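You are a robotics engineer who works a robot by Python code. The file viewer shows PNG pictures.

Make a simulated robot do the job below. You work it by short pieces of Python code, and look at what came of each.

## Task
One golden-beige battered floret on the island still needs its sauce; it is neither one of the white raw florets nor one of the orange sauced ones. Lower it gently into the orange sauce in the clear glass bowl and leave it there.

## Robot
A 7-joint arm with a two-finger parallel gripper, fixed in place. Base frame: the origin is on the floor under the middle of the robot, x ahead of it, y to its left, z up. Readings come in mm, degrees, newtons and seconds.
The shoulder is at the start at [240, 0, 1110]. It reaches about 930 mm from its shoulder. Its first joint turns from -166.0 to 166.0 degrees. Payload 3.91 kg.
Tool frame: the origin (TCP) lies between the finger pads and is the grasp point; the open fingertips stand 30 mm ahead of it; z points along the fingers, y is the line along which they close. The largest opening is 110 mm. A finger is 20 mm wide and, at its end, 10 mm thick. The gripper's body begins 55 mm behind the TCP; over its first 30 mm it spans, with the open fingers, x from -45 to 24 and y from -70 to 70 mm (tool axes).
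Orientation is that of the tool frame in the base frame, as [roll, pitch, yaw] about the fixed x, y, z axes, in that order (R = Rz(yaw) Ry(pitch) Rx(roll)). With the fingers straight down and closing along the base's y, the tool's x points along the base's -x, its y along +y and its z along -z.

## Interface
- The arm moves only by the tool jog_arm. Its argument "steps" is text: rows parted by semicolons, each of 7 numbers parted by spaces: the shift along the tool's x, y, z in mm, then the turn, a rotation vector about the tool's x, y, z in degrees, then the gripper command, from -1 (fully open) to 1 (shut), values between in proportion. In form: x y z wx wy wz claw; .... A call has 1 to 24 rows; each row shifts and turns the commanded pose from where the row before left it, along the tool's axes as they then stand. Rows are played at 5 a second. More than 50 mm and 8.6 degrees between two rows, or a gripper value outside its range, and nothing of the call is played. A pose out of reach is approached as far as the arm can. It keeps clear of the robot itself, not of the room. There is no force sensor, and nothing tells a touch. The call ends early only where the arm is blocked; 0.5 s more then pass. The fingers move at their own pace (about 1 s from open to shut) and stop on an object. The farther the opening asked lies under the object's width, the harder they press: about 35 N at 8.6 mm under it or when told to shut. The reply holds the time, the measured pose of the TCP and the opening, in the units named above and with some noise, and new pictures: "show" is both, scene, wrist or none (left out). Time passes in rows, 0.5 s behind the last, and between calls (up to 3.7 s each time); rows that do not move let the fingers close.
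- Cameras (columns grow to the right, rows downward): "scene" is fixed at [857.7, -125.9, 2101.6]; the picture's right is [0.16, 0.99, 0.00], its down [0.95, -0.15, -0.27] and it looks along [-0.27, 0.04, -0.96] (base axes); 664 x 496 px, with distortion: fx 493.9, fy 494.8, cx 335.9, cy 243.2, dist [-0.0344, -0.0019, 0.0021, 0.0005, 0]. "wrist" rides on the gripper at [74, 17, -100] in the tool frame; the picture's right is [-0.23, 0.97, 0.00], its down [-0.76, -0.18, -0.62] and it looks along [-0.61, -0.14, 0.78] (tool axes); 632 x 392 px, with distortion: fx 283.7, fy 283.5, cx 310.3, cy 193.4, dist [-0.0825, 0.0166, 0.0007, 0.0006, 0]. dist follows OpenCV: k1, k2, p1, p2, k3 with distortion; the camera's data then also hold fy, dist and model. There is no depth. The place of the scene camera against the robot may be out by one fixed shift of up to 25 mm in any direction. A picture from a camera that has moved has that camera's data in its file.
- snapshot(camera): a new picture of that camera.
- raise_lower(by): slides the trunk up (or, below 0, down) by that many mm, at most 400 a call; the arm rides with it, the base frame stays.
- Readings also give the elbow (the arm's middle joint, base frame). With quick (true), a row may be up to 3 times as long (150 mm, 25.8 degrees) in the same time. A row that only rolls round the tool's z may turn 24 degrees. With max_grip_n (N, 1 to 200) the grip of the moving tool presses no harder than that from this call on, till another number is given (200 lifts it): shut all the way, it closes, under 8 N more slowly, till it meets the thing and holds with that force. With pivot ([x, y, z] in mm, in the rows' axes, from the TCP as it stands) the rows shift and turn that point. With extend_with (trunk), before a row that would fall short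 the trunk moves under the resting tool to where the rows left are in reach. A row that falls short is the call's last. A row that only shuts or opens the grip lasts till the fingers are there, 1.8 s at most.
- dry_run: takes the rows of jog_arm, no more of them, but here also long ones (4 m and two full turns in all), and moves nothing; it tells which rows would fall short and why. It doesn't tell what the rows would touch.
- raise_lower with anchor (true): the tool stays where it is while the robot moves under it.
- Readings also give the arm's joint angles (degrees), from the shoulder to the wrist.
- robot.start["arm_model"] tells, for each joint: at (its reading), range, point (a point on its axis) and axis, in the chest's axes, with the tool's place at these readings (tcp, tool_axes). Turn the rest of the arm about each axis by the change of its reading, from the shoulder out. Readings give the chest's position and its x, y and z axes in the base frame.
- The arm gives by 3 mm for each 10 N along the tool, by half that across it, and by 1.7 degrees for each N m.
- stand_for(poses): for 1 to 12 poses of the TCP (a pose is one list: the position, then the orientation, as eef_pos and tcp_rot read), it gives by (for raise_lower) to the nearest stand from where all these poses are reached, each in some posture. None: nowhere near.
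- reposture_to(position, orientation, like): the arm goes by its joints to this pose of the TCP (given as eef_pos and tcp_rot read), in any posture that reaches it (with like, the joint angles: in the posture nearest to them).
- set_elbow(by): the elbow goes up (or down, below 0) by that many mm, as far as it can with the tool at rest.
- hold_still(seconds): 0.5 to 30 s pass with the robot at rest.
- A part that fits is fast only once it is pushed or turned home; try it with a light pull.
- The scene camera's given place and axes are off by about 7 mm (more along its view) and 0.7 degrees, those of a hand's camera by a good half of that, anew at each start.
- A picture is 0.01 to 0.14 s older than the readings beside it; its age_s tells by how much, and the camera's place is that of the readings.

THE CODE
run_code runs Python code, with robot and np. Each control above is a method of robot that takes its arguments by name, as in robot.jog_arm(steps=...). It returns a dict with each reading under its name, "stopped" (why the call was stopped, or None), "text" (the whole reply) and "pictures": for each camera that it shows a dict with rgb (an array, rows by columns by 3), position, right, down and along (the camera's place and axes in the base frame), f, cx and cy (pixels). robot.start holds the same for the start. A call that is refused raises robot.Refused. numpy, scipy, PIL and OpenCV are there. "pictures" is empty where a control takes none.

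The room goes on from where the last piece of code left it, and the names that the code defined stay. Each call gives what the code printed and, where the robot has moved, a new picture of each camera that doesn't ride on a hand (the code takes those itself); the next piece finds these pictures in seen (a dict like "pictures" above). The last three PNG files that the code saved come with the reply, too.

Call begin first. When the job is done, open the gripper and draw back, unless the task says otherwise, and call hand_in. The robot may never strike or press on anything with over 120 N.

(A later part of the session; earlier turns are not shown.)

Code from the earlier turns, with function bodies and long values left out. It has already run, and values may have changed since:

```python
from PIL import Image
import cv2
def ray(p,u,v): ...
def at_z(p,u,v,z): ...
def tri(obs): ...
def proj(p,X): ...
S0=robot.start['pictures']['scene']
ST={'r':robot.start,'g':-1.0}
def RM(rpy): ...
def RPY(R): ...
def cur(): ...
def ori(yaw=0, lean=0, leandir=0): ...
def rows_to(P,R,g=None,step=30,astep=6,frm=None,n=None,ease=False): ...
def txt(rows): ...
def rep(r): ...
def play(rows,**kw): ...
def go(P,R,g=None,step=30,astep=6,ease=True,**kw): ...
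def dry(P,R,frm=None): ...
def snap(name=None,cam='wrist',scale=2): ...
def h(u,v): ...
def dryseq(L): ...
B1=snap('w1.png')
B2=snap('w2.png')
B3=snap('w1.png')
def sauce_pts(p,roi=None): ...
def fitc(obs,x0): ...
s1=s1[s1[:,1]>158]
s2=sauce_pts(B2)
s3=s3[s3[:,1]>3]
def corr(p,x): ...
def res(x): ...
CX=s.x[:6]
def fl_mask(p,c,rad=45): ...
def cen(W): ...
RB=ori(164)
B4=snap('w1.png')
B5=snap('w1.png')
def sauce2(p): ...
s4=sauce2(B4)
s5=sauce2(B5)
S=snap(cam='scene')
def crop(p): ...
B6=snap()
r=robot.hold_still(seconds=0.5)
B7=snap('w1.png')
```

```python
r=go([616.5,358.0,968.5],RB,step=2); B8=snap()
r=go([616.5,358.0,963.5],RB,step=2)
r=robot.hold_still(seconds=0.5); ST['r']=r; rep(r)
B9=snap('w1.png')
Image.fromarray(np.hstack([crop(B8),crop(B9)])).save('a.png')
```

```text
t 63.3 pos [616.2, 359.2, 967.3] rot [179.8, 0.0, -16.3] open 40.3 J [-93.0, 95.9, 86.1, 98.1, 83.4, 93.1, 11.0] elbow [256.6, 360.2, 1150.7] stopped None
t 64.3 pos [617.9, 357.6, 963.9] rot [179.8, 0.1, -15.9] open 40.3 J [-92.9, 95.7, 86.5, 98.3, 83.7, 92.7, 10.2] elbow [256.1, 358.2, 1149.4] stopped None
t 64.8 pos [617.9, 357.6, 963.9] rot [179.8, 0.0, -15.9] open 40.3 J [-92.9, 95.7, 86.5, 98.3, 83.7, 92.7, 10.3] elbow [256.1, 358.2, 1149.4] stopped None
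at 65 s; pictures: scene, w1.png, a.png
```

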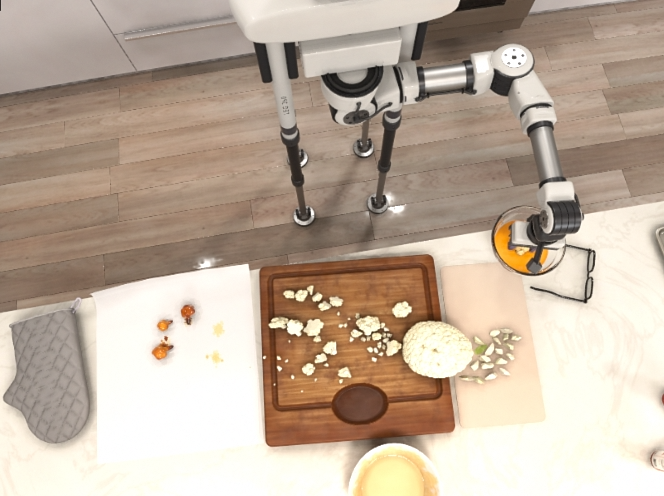

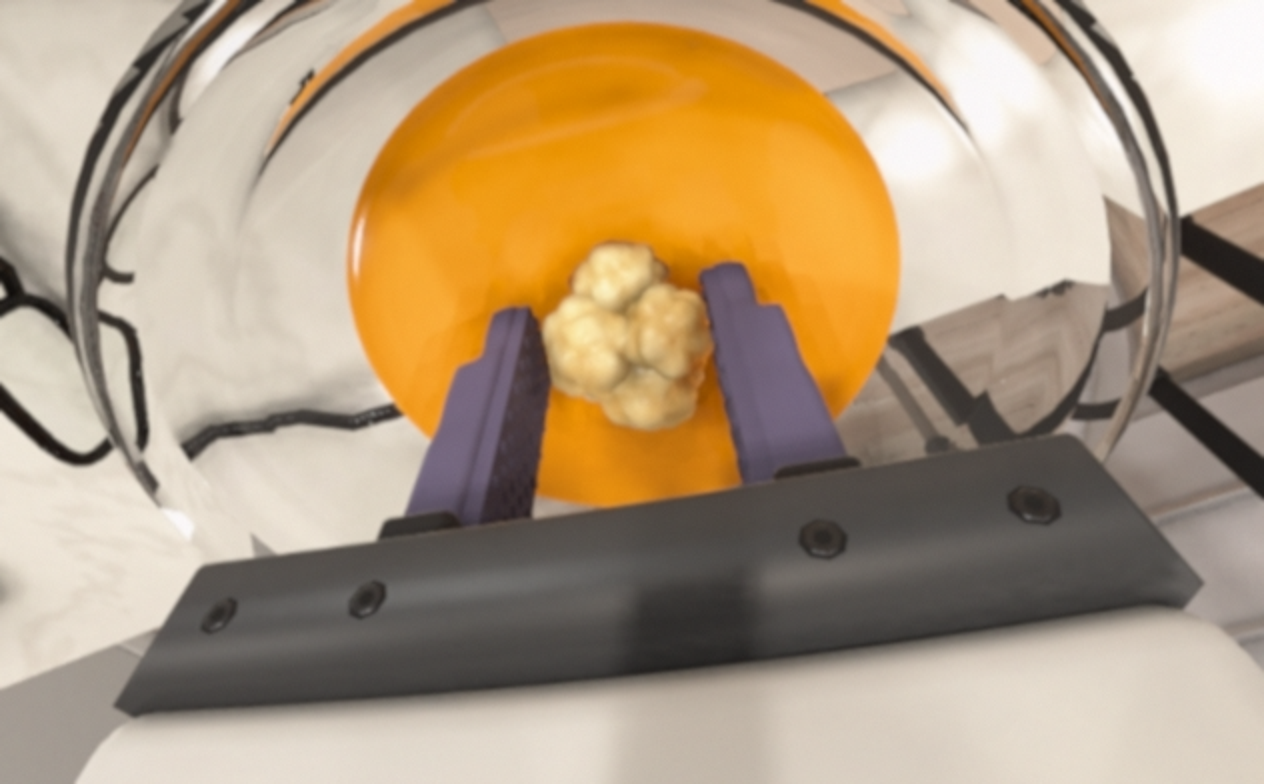

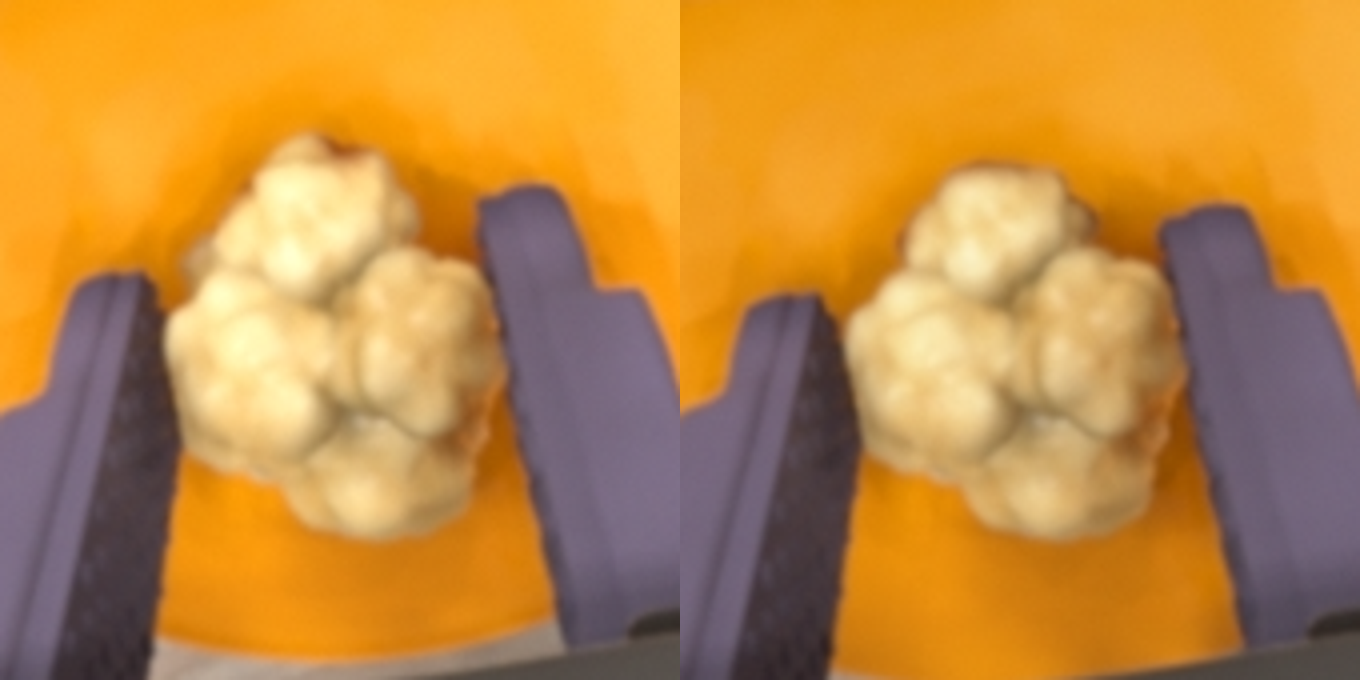

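```python
r=play([[0,0,0,0,0,0,g] for g in (0.27,0.2,0.14,0.08,0.02,-0.04,-0.1,-0.16,-0.16)])
r=robot.hold_still(seconds=1.5); ST['r']=r; rep(r)
B10=snap('w1.png')
```

```text
t 66.8 pos [617.9, 357.6, 963.9] rot [179.8, 0.0, -15.9] open 64.3 J [-92.9, 95.7, 86.5, 98.3, 83.7, 92.7, 10.3] elbow [256.1, 358.2, 1149.4] stopped None
t 68.3 pos [617.9, 357.6, 963.9] rot [179.8, 0.0, -15.9] open 64.3 J [-92.9, 95.7, 86.5, 98.3, 83.7, 92.7, 10.3] elbow [256.1, 358.2, 1149.4] stopped None
at 68 s; pictures: scene, w1.png
```

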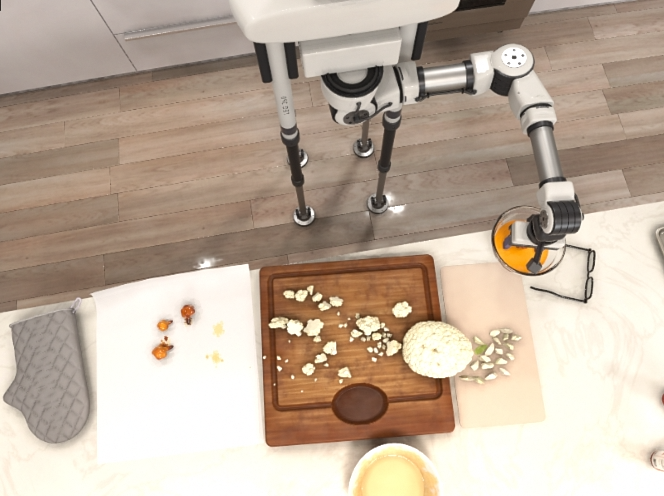

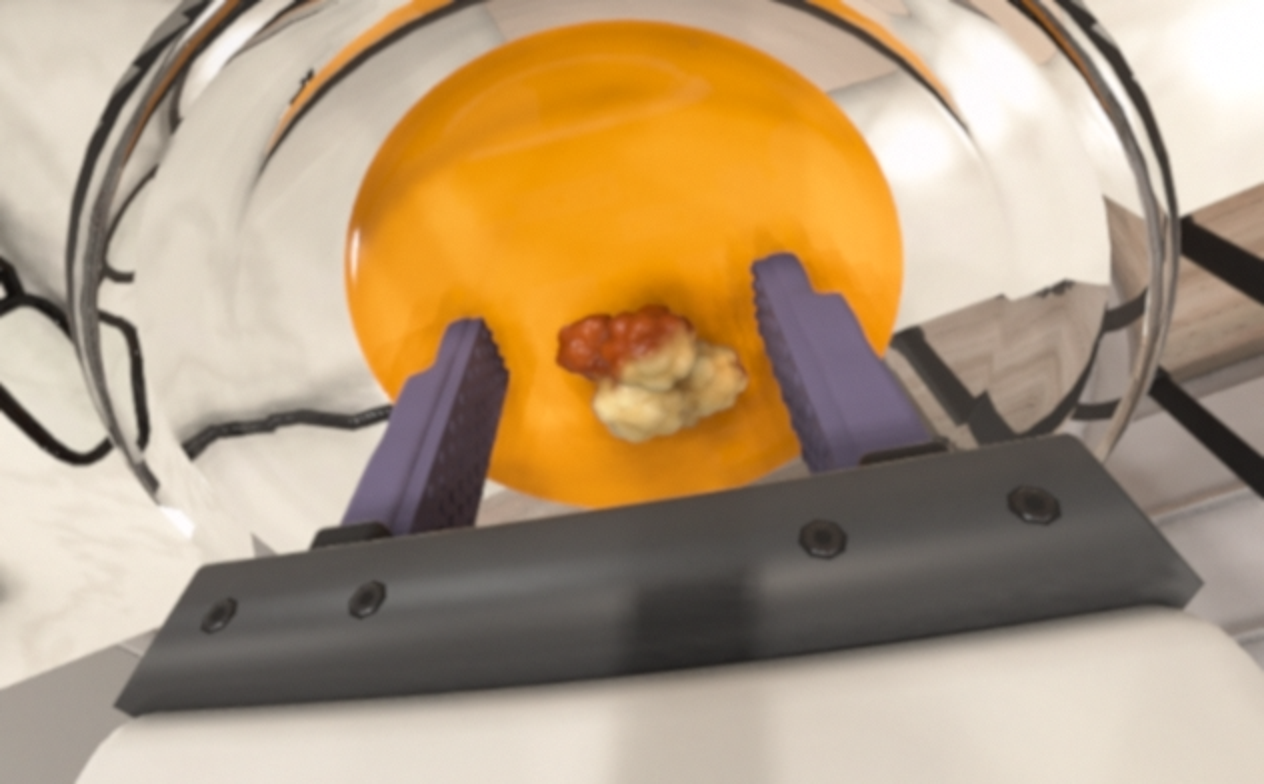

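```python
p,R=cur()
r=go([p[0],p[1],1000],R,step=6)
r=robot.hold_still(seconds=4); ST['r']=r
B11=snap('w1.png')
r=go([p[0],p[1],1110],R,step=18)
r=play([[0,0,0,0,0,0,-1]])
r=robot.hold_still(seconds=2); ST['r']=r; rep(r)
B12=snap('w2.png')
```

```text
t 70.6 pos [618.1, 359.2, 1001.1] rot [179.8, 0.0, -15.9] open 64.3 J [-92.7, 98.3, 83.7, 97.1, 80.7, 95.2, 10.6] elbow [256.7, 359.4, 1165.6] stopped None
t 76.9 pos [617.6, 356.5, 1108.7] rot [179.8, 0.0, -15.9] open 64.3 J [-91.0, 106.4, 76.1, 90.3, 72.8, 103.4, 12.6] elbow [269.5, 344.9, 1223.7] stopped None
t 78.1 pos [617.7, 356.5, 1108.6] rot [179.8, 0.0, -15.9] open 109.6 J [-91.0, 106.5, 76.1, 90.3, 72.8, 103.4, 12.6] elbow [269.5, 344.9, 1223.7] stopped None
t 80.1 pos [617.7, 356.5, 1108.6] rot [179.8, 0.0, -15.9] open 109.6 J [-91.0, 106.4, 76.1, 90.3, 72.8, 103.3, 12.6] elbow [269.5, 344.9, 1223.7] stopped None
at 80 s; pictures: scene, w1.png, w2.png
```

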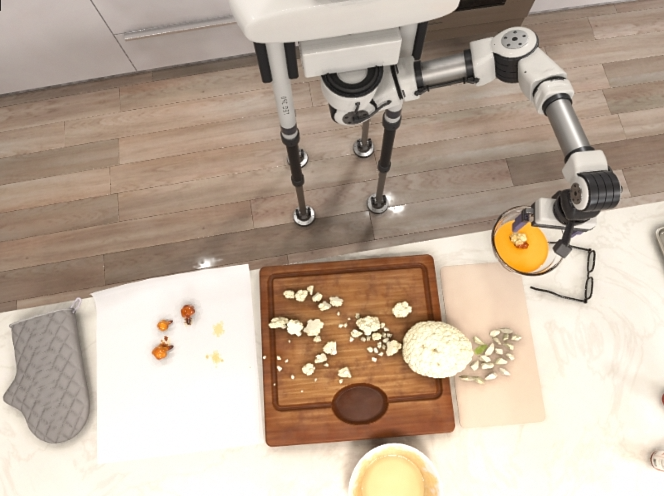

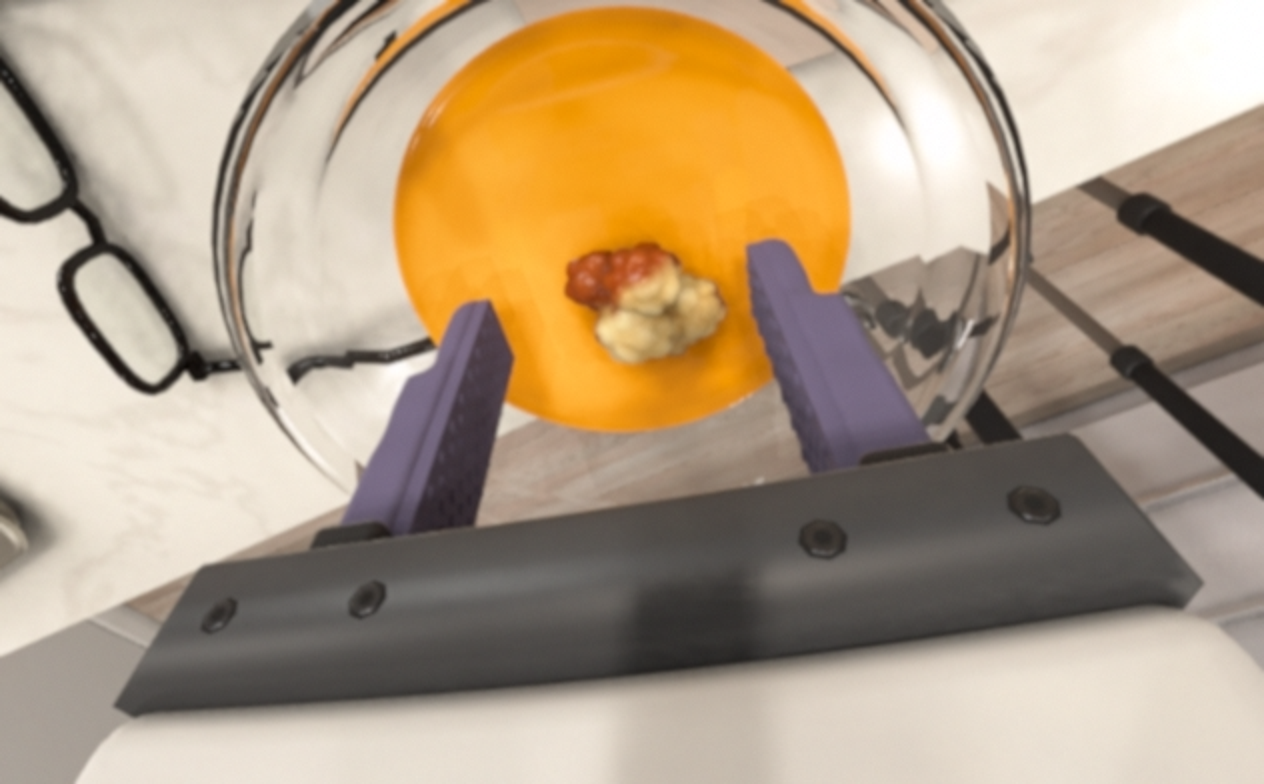

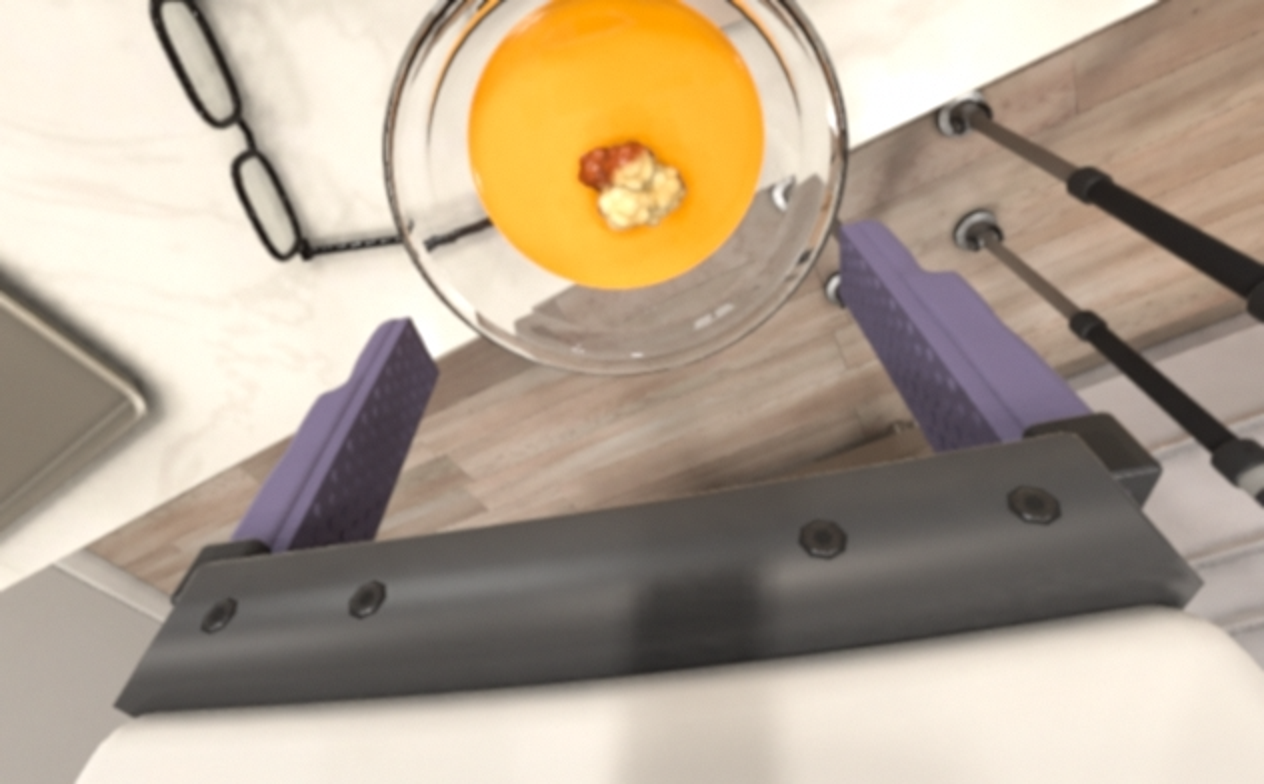

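```python
dry([530,300,1200],RB)
r=go([530,300,1200],RB,step=25)
r=robot.hold_still(seconds=3); ST['r']=r; rep(r)
S=snap(cam='scene')
a=Image.fromarray(S0['rgb']); b=Image.fromarray(S['rgb'])
Image.fromarray(np.hstack([np.array(x.crop((470,190,620,320)).resize((750,650),Image.BICUBIC)) for x in (a,b)])).save('a.png')
Image.fromarray(np.vstack([np.array(x.crop((0,200,664,496)).resize((1328,592),Image.BICUBIC)) for x in (a,b)])).save('b.png')
```

```text
every row is in reach
t 82.3 pos [529.1, 298.7, 1200.2] rot [-180.0, -0.1, -16.0] open 109.6 J [-102.2, 111.3, 61.0, 101.6, 61.3, 111.6, 5.5] elbow [201.3, 328.6, 1255.2] stopped None
t 85.3 pos [529.1, 299.1, 1200.1] rot [-180.0, -0.1, -16.0] open 109.6 J [-102.2, 111.3, 61.0, 101.5, 61.3, 111.7, 5.5] elbow [201.3, 328.6, 1255.2] stopped None
at 85 s; pictures: scene, a.png, b.png
```

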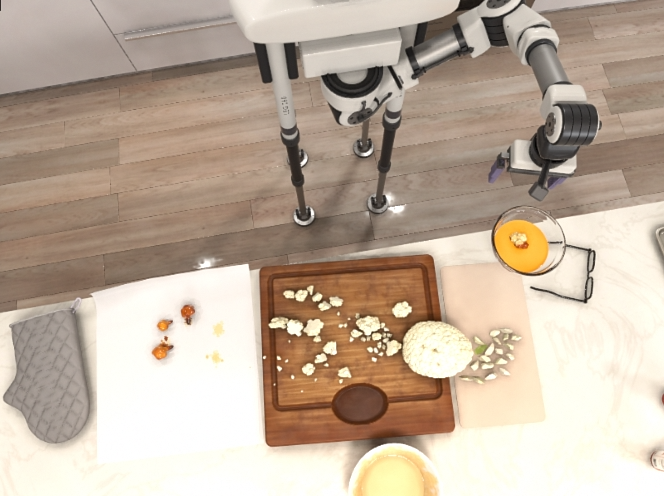

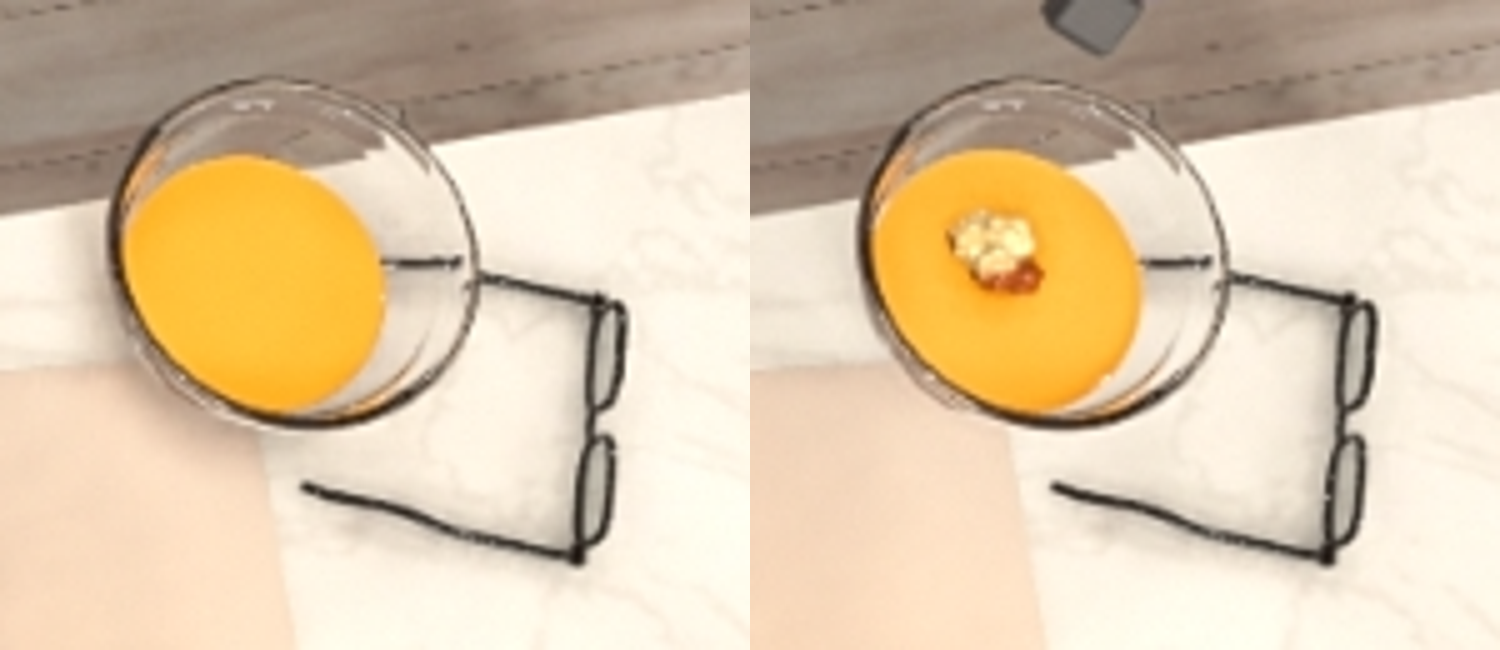

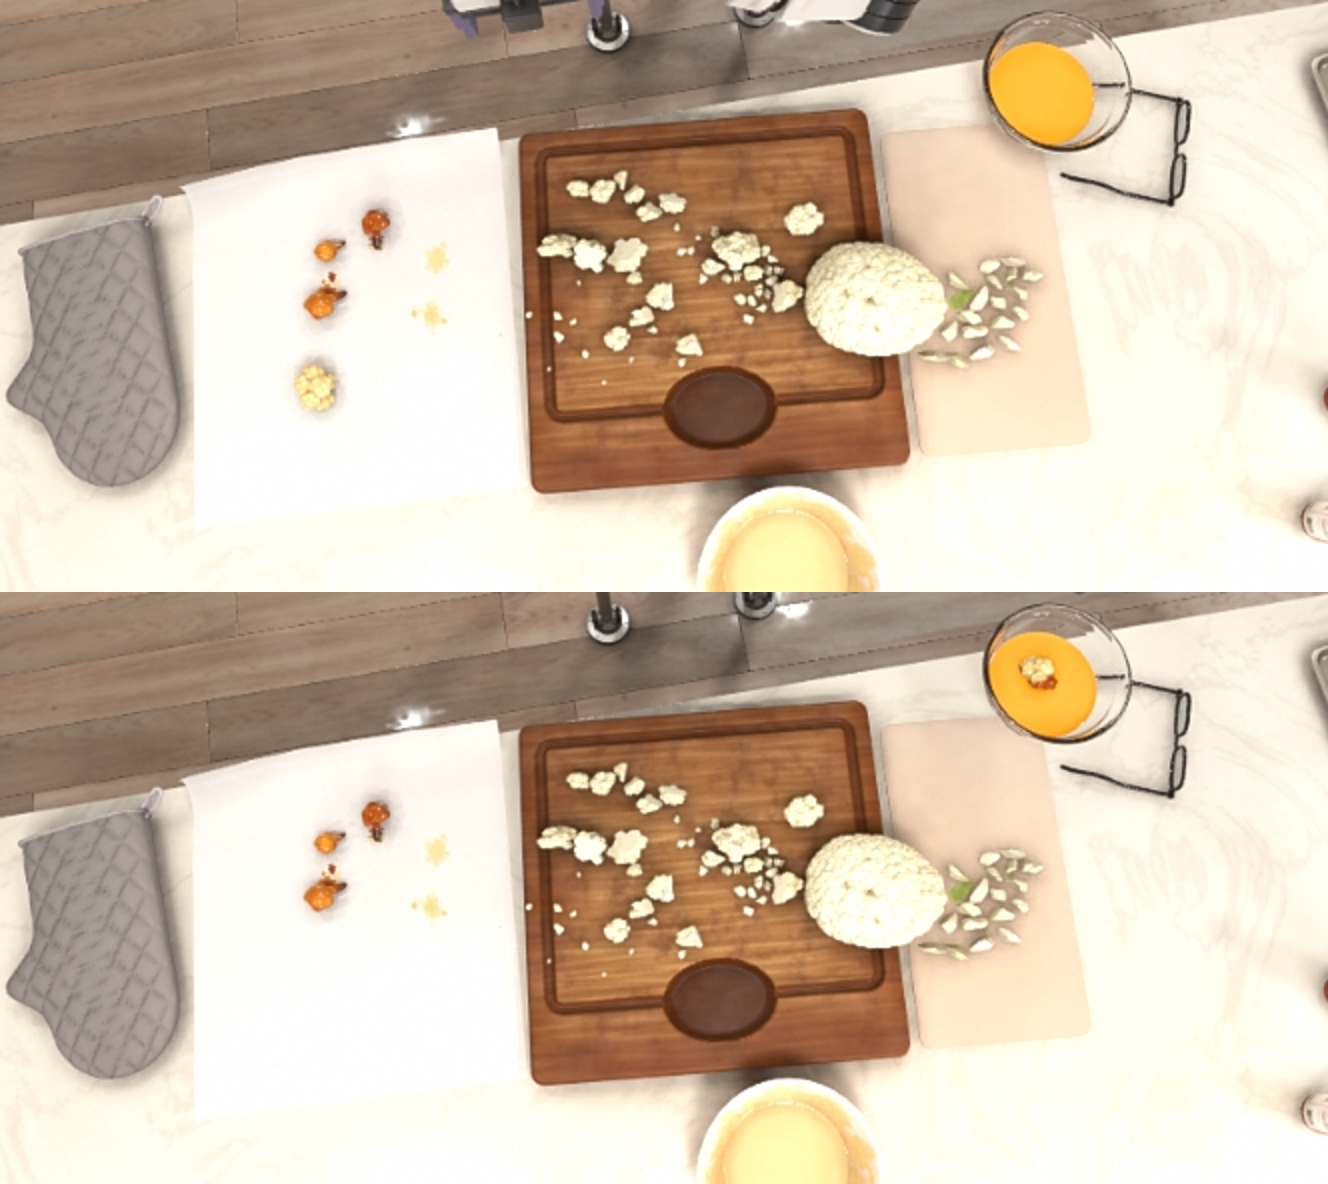

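Request:
hand_in()

```text
Handed in.
```

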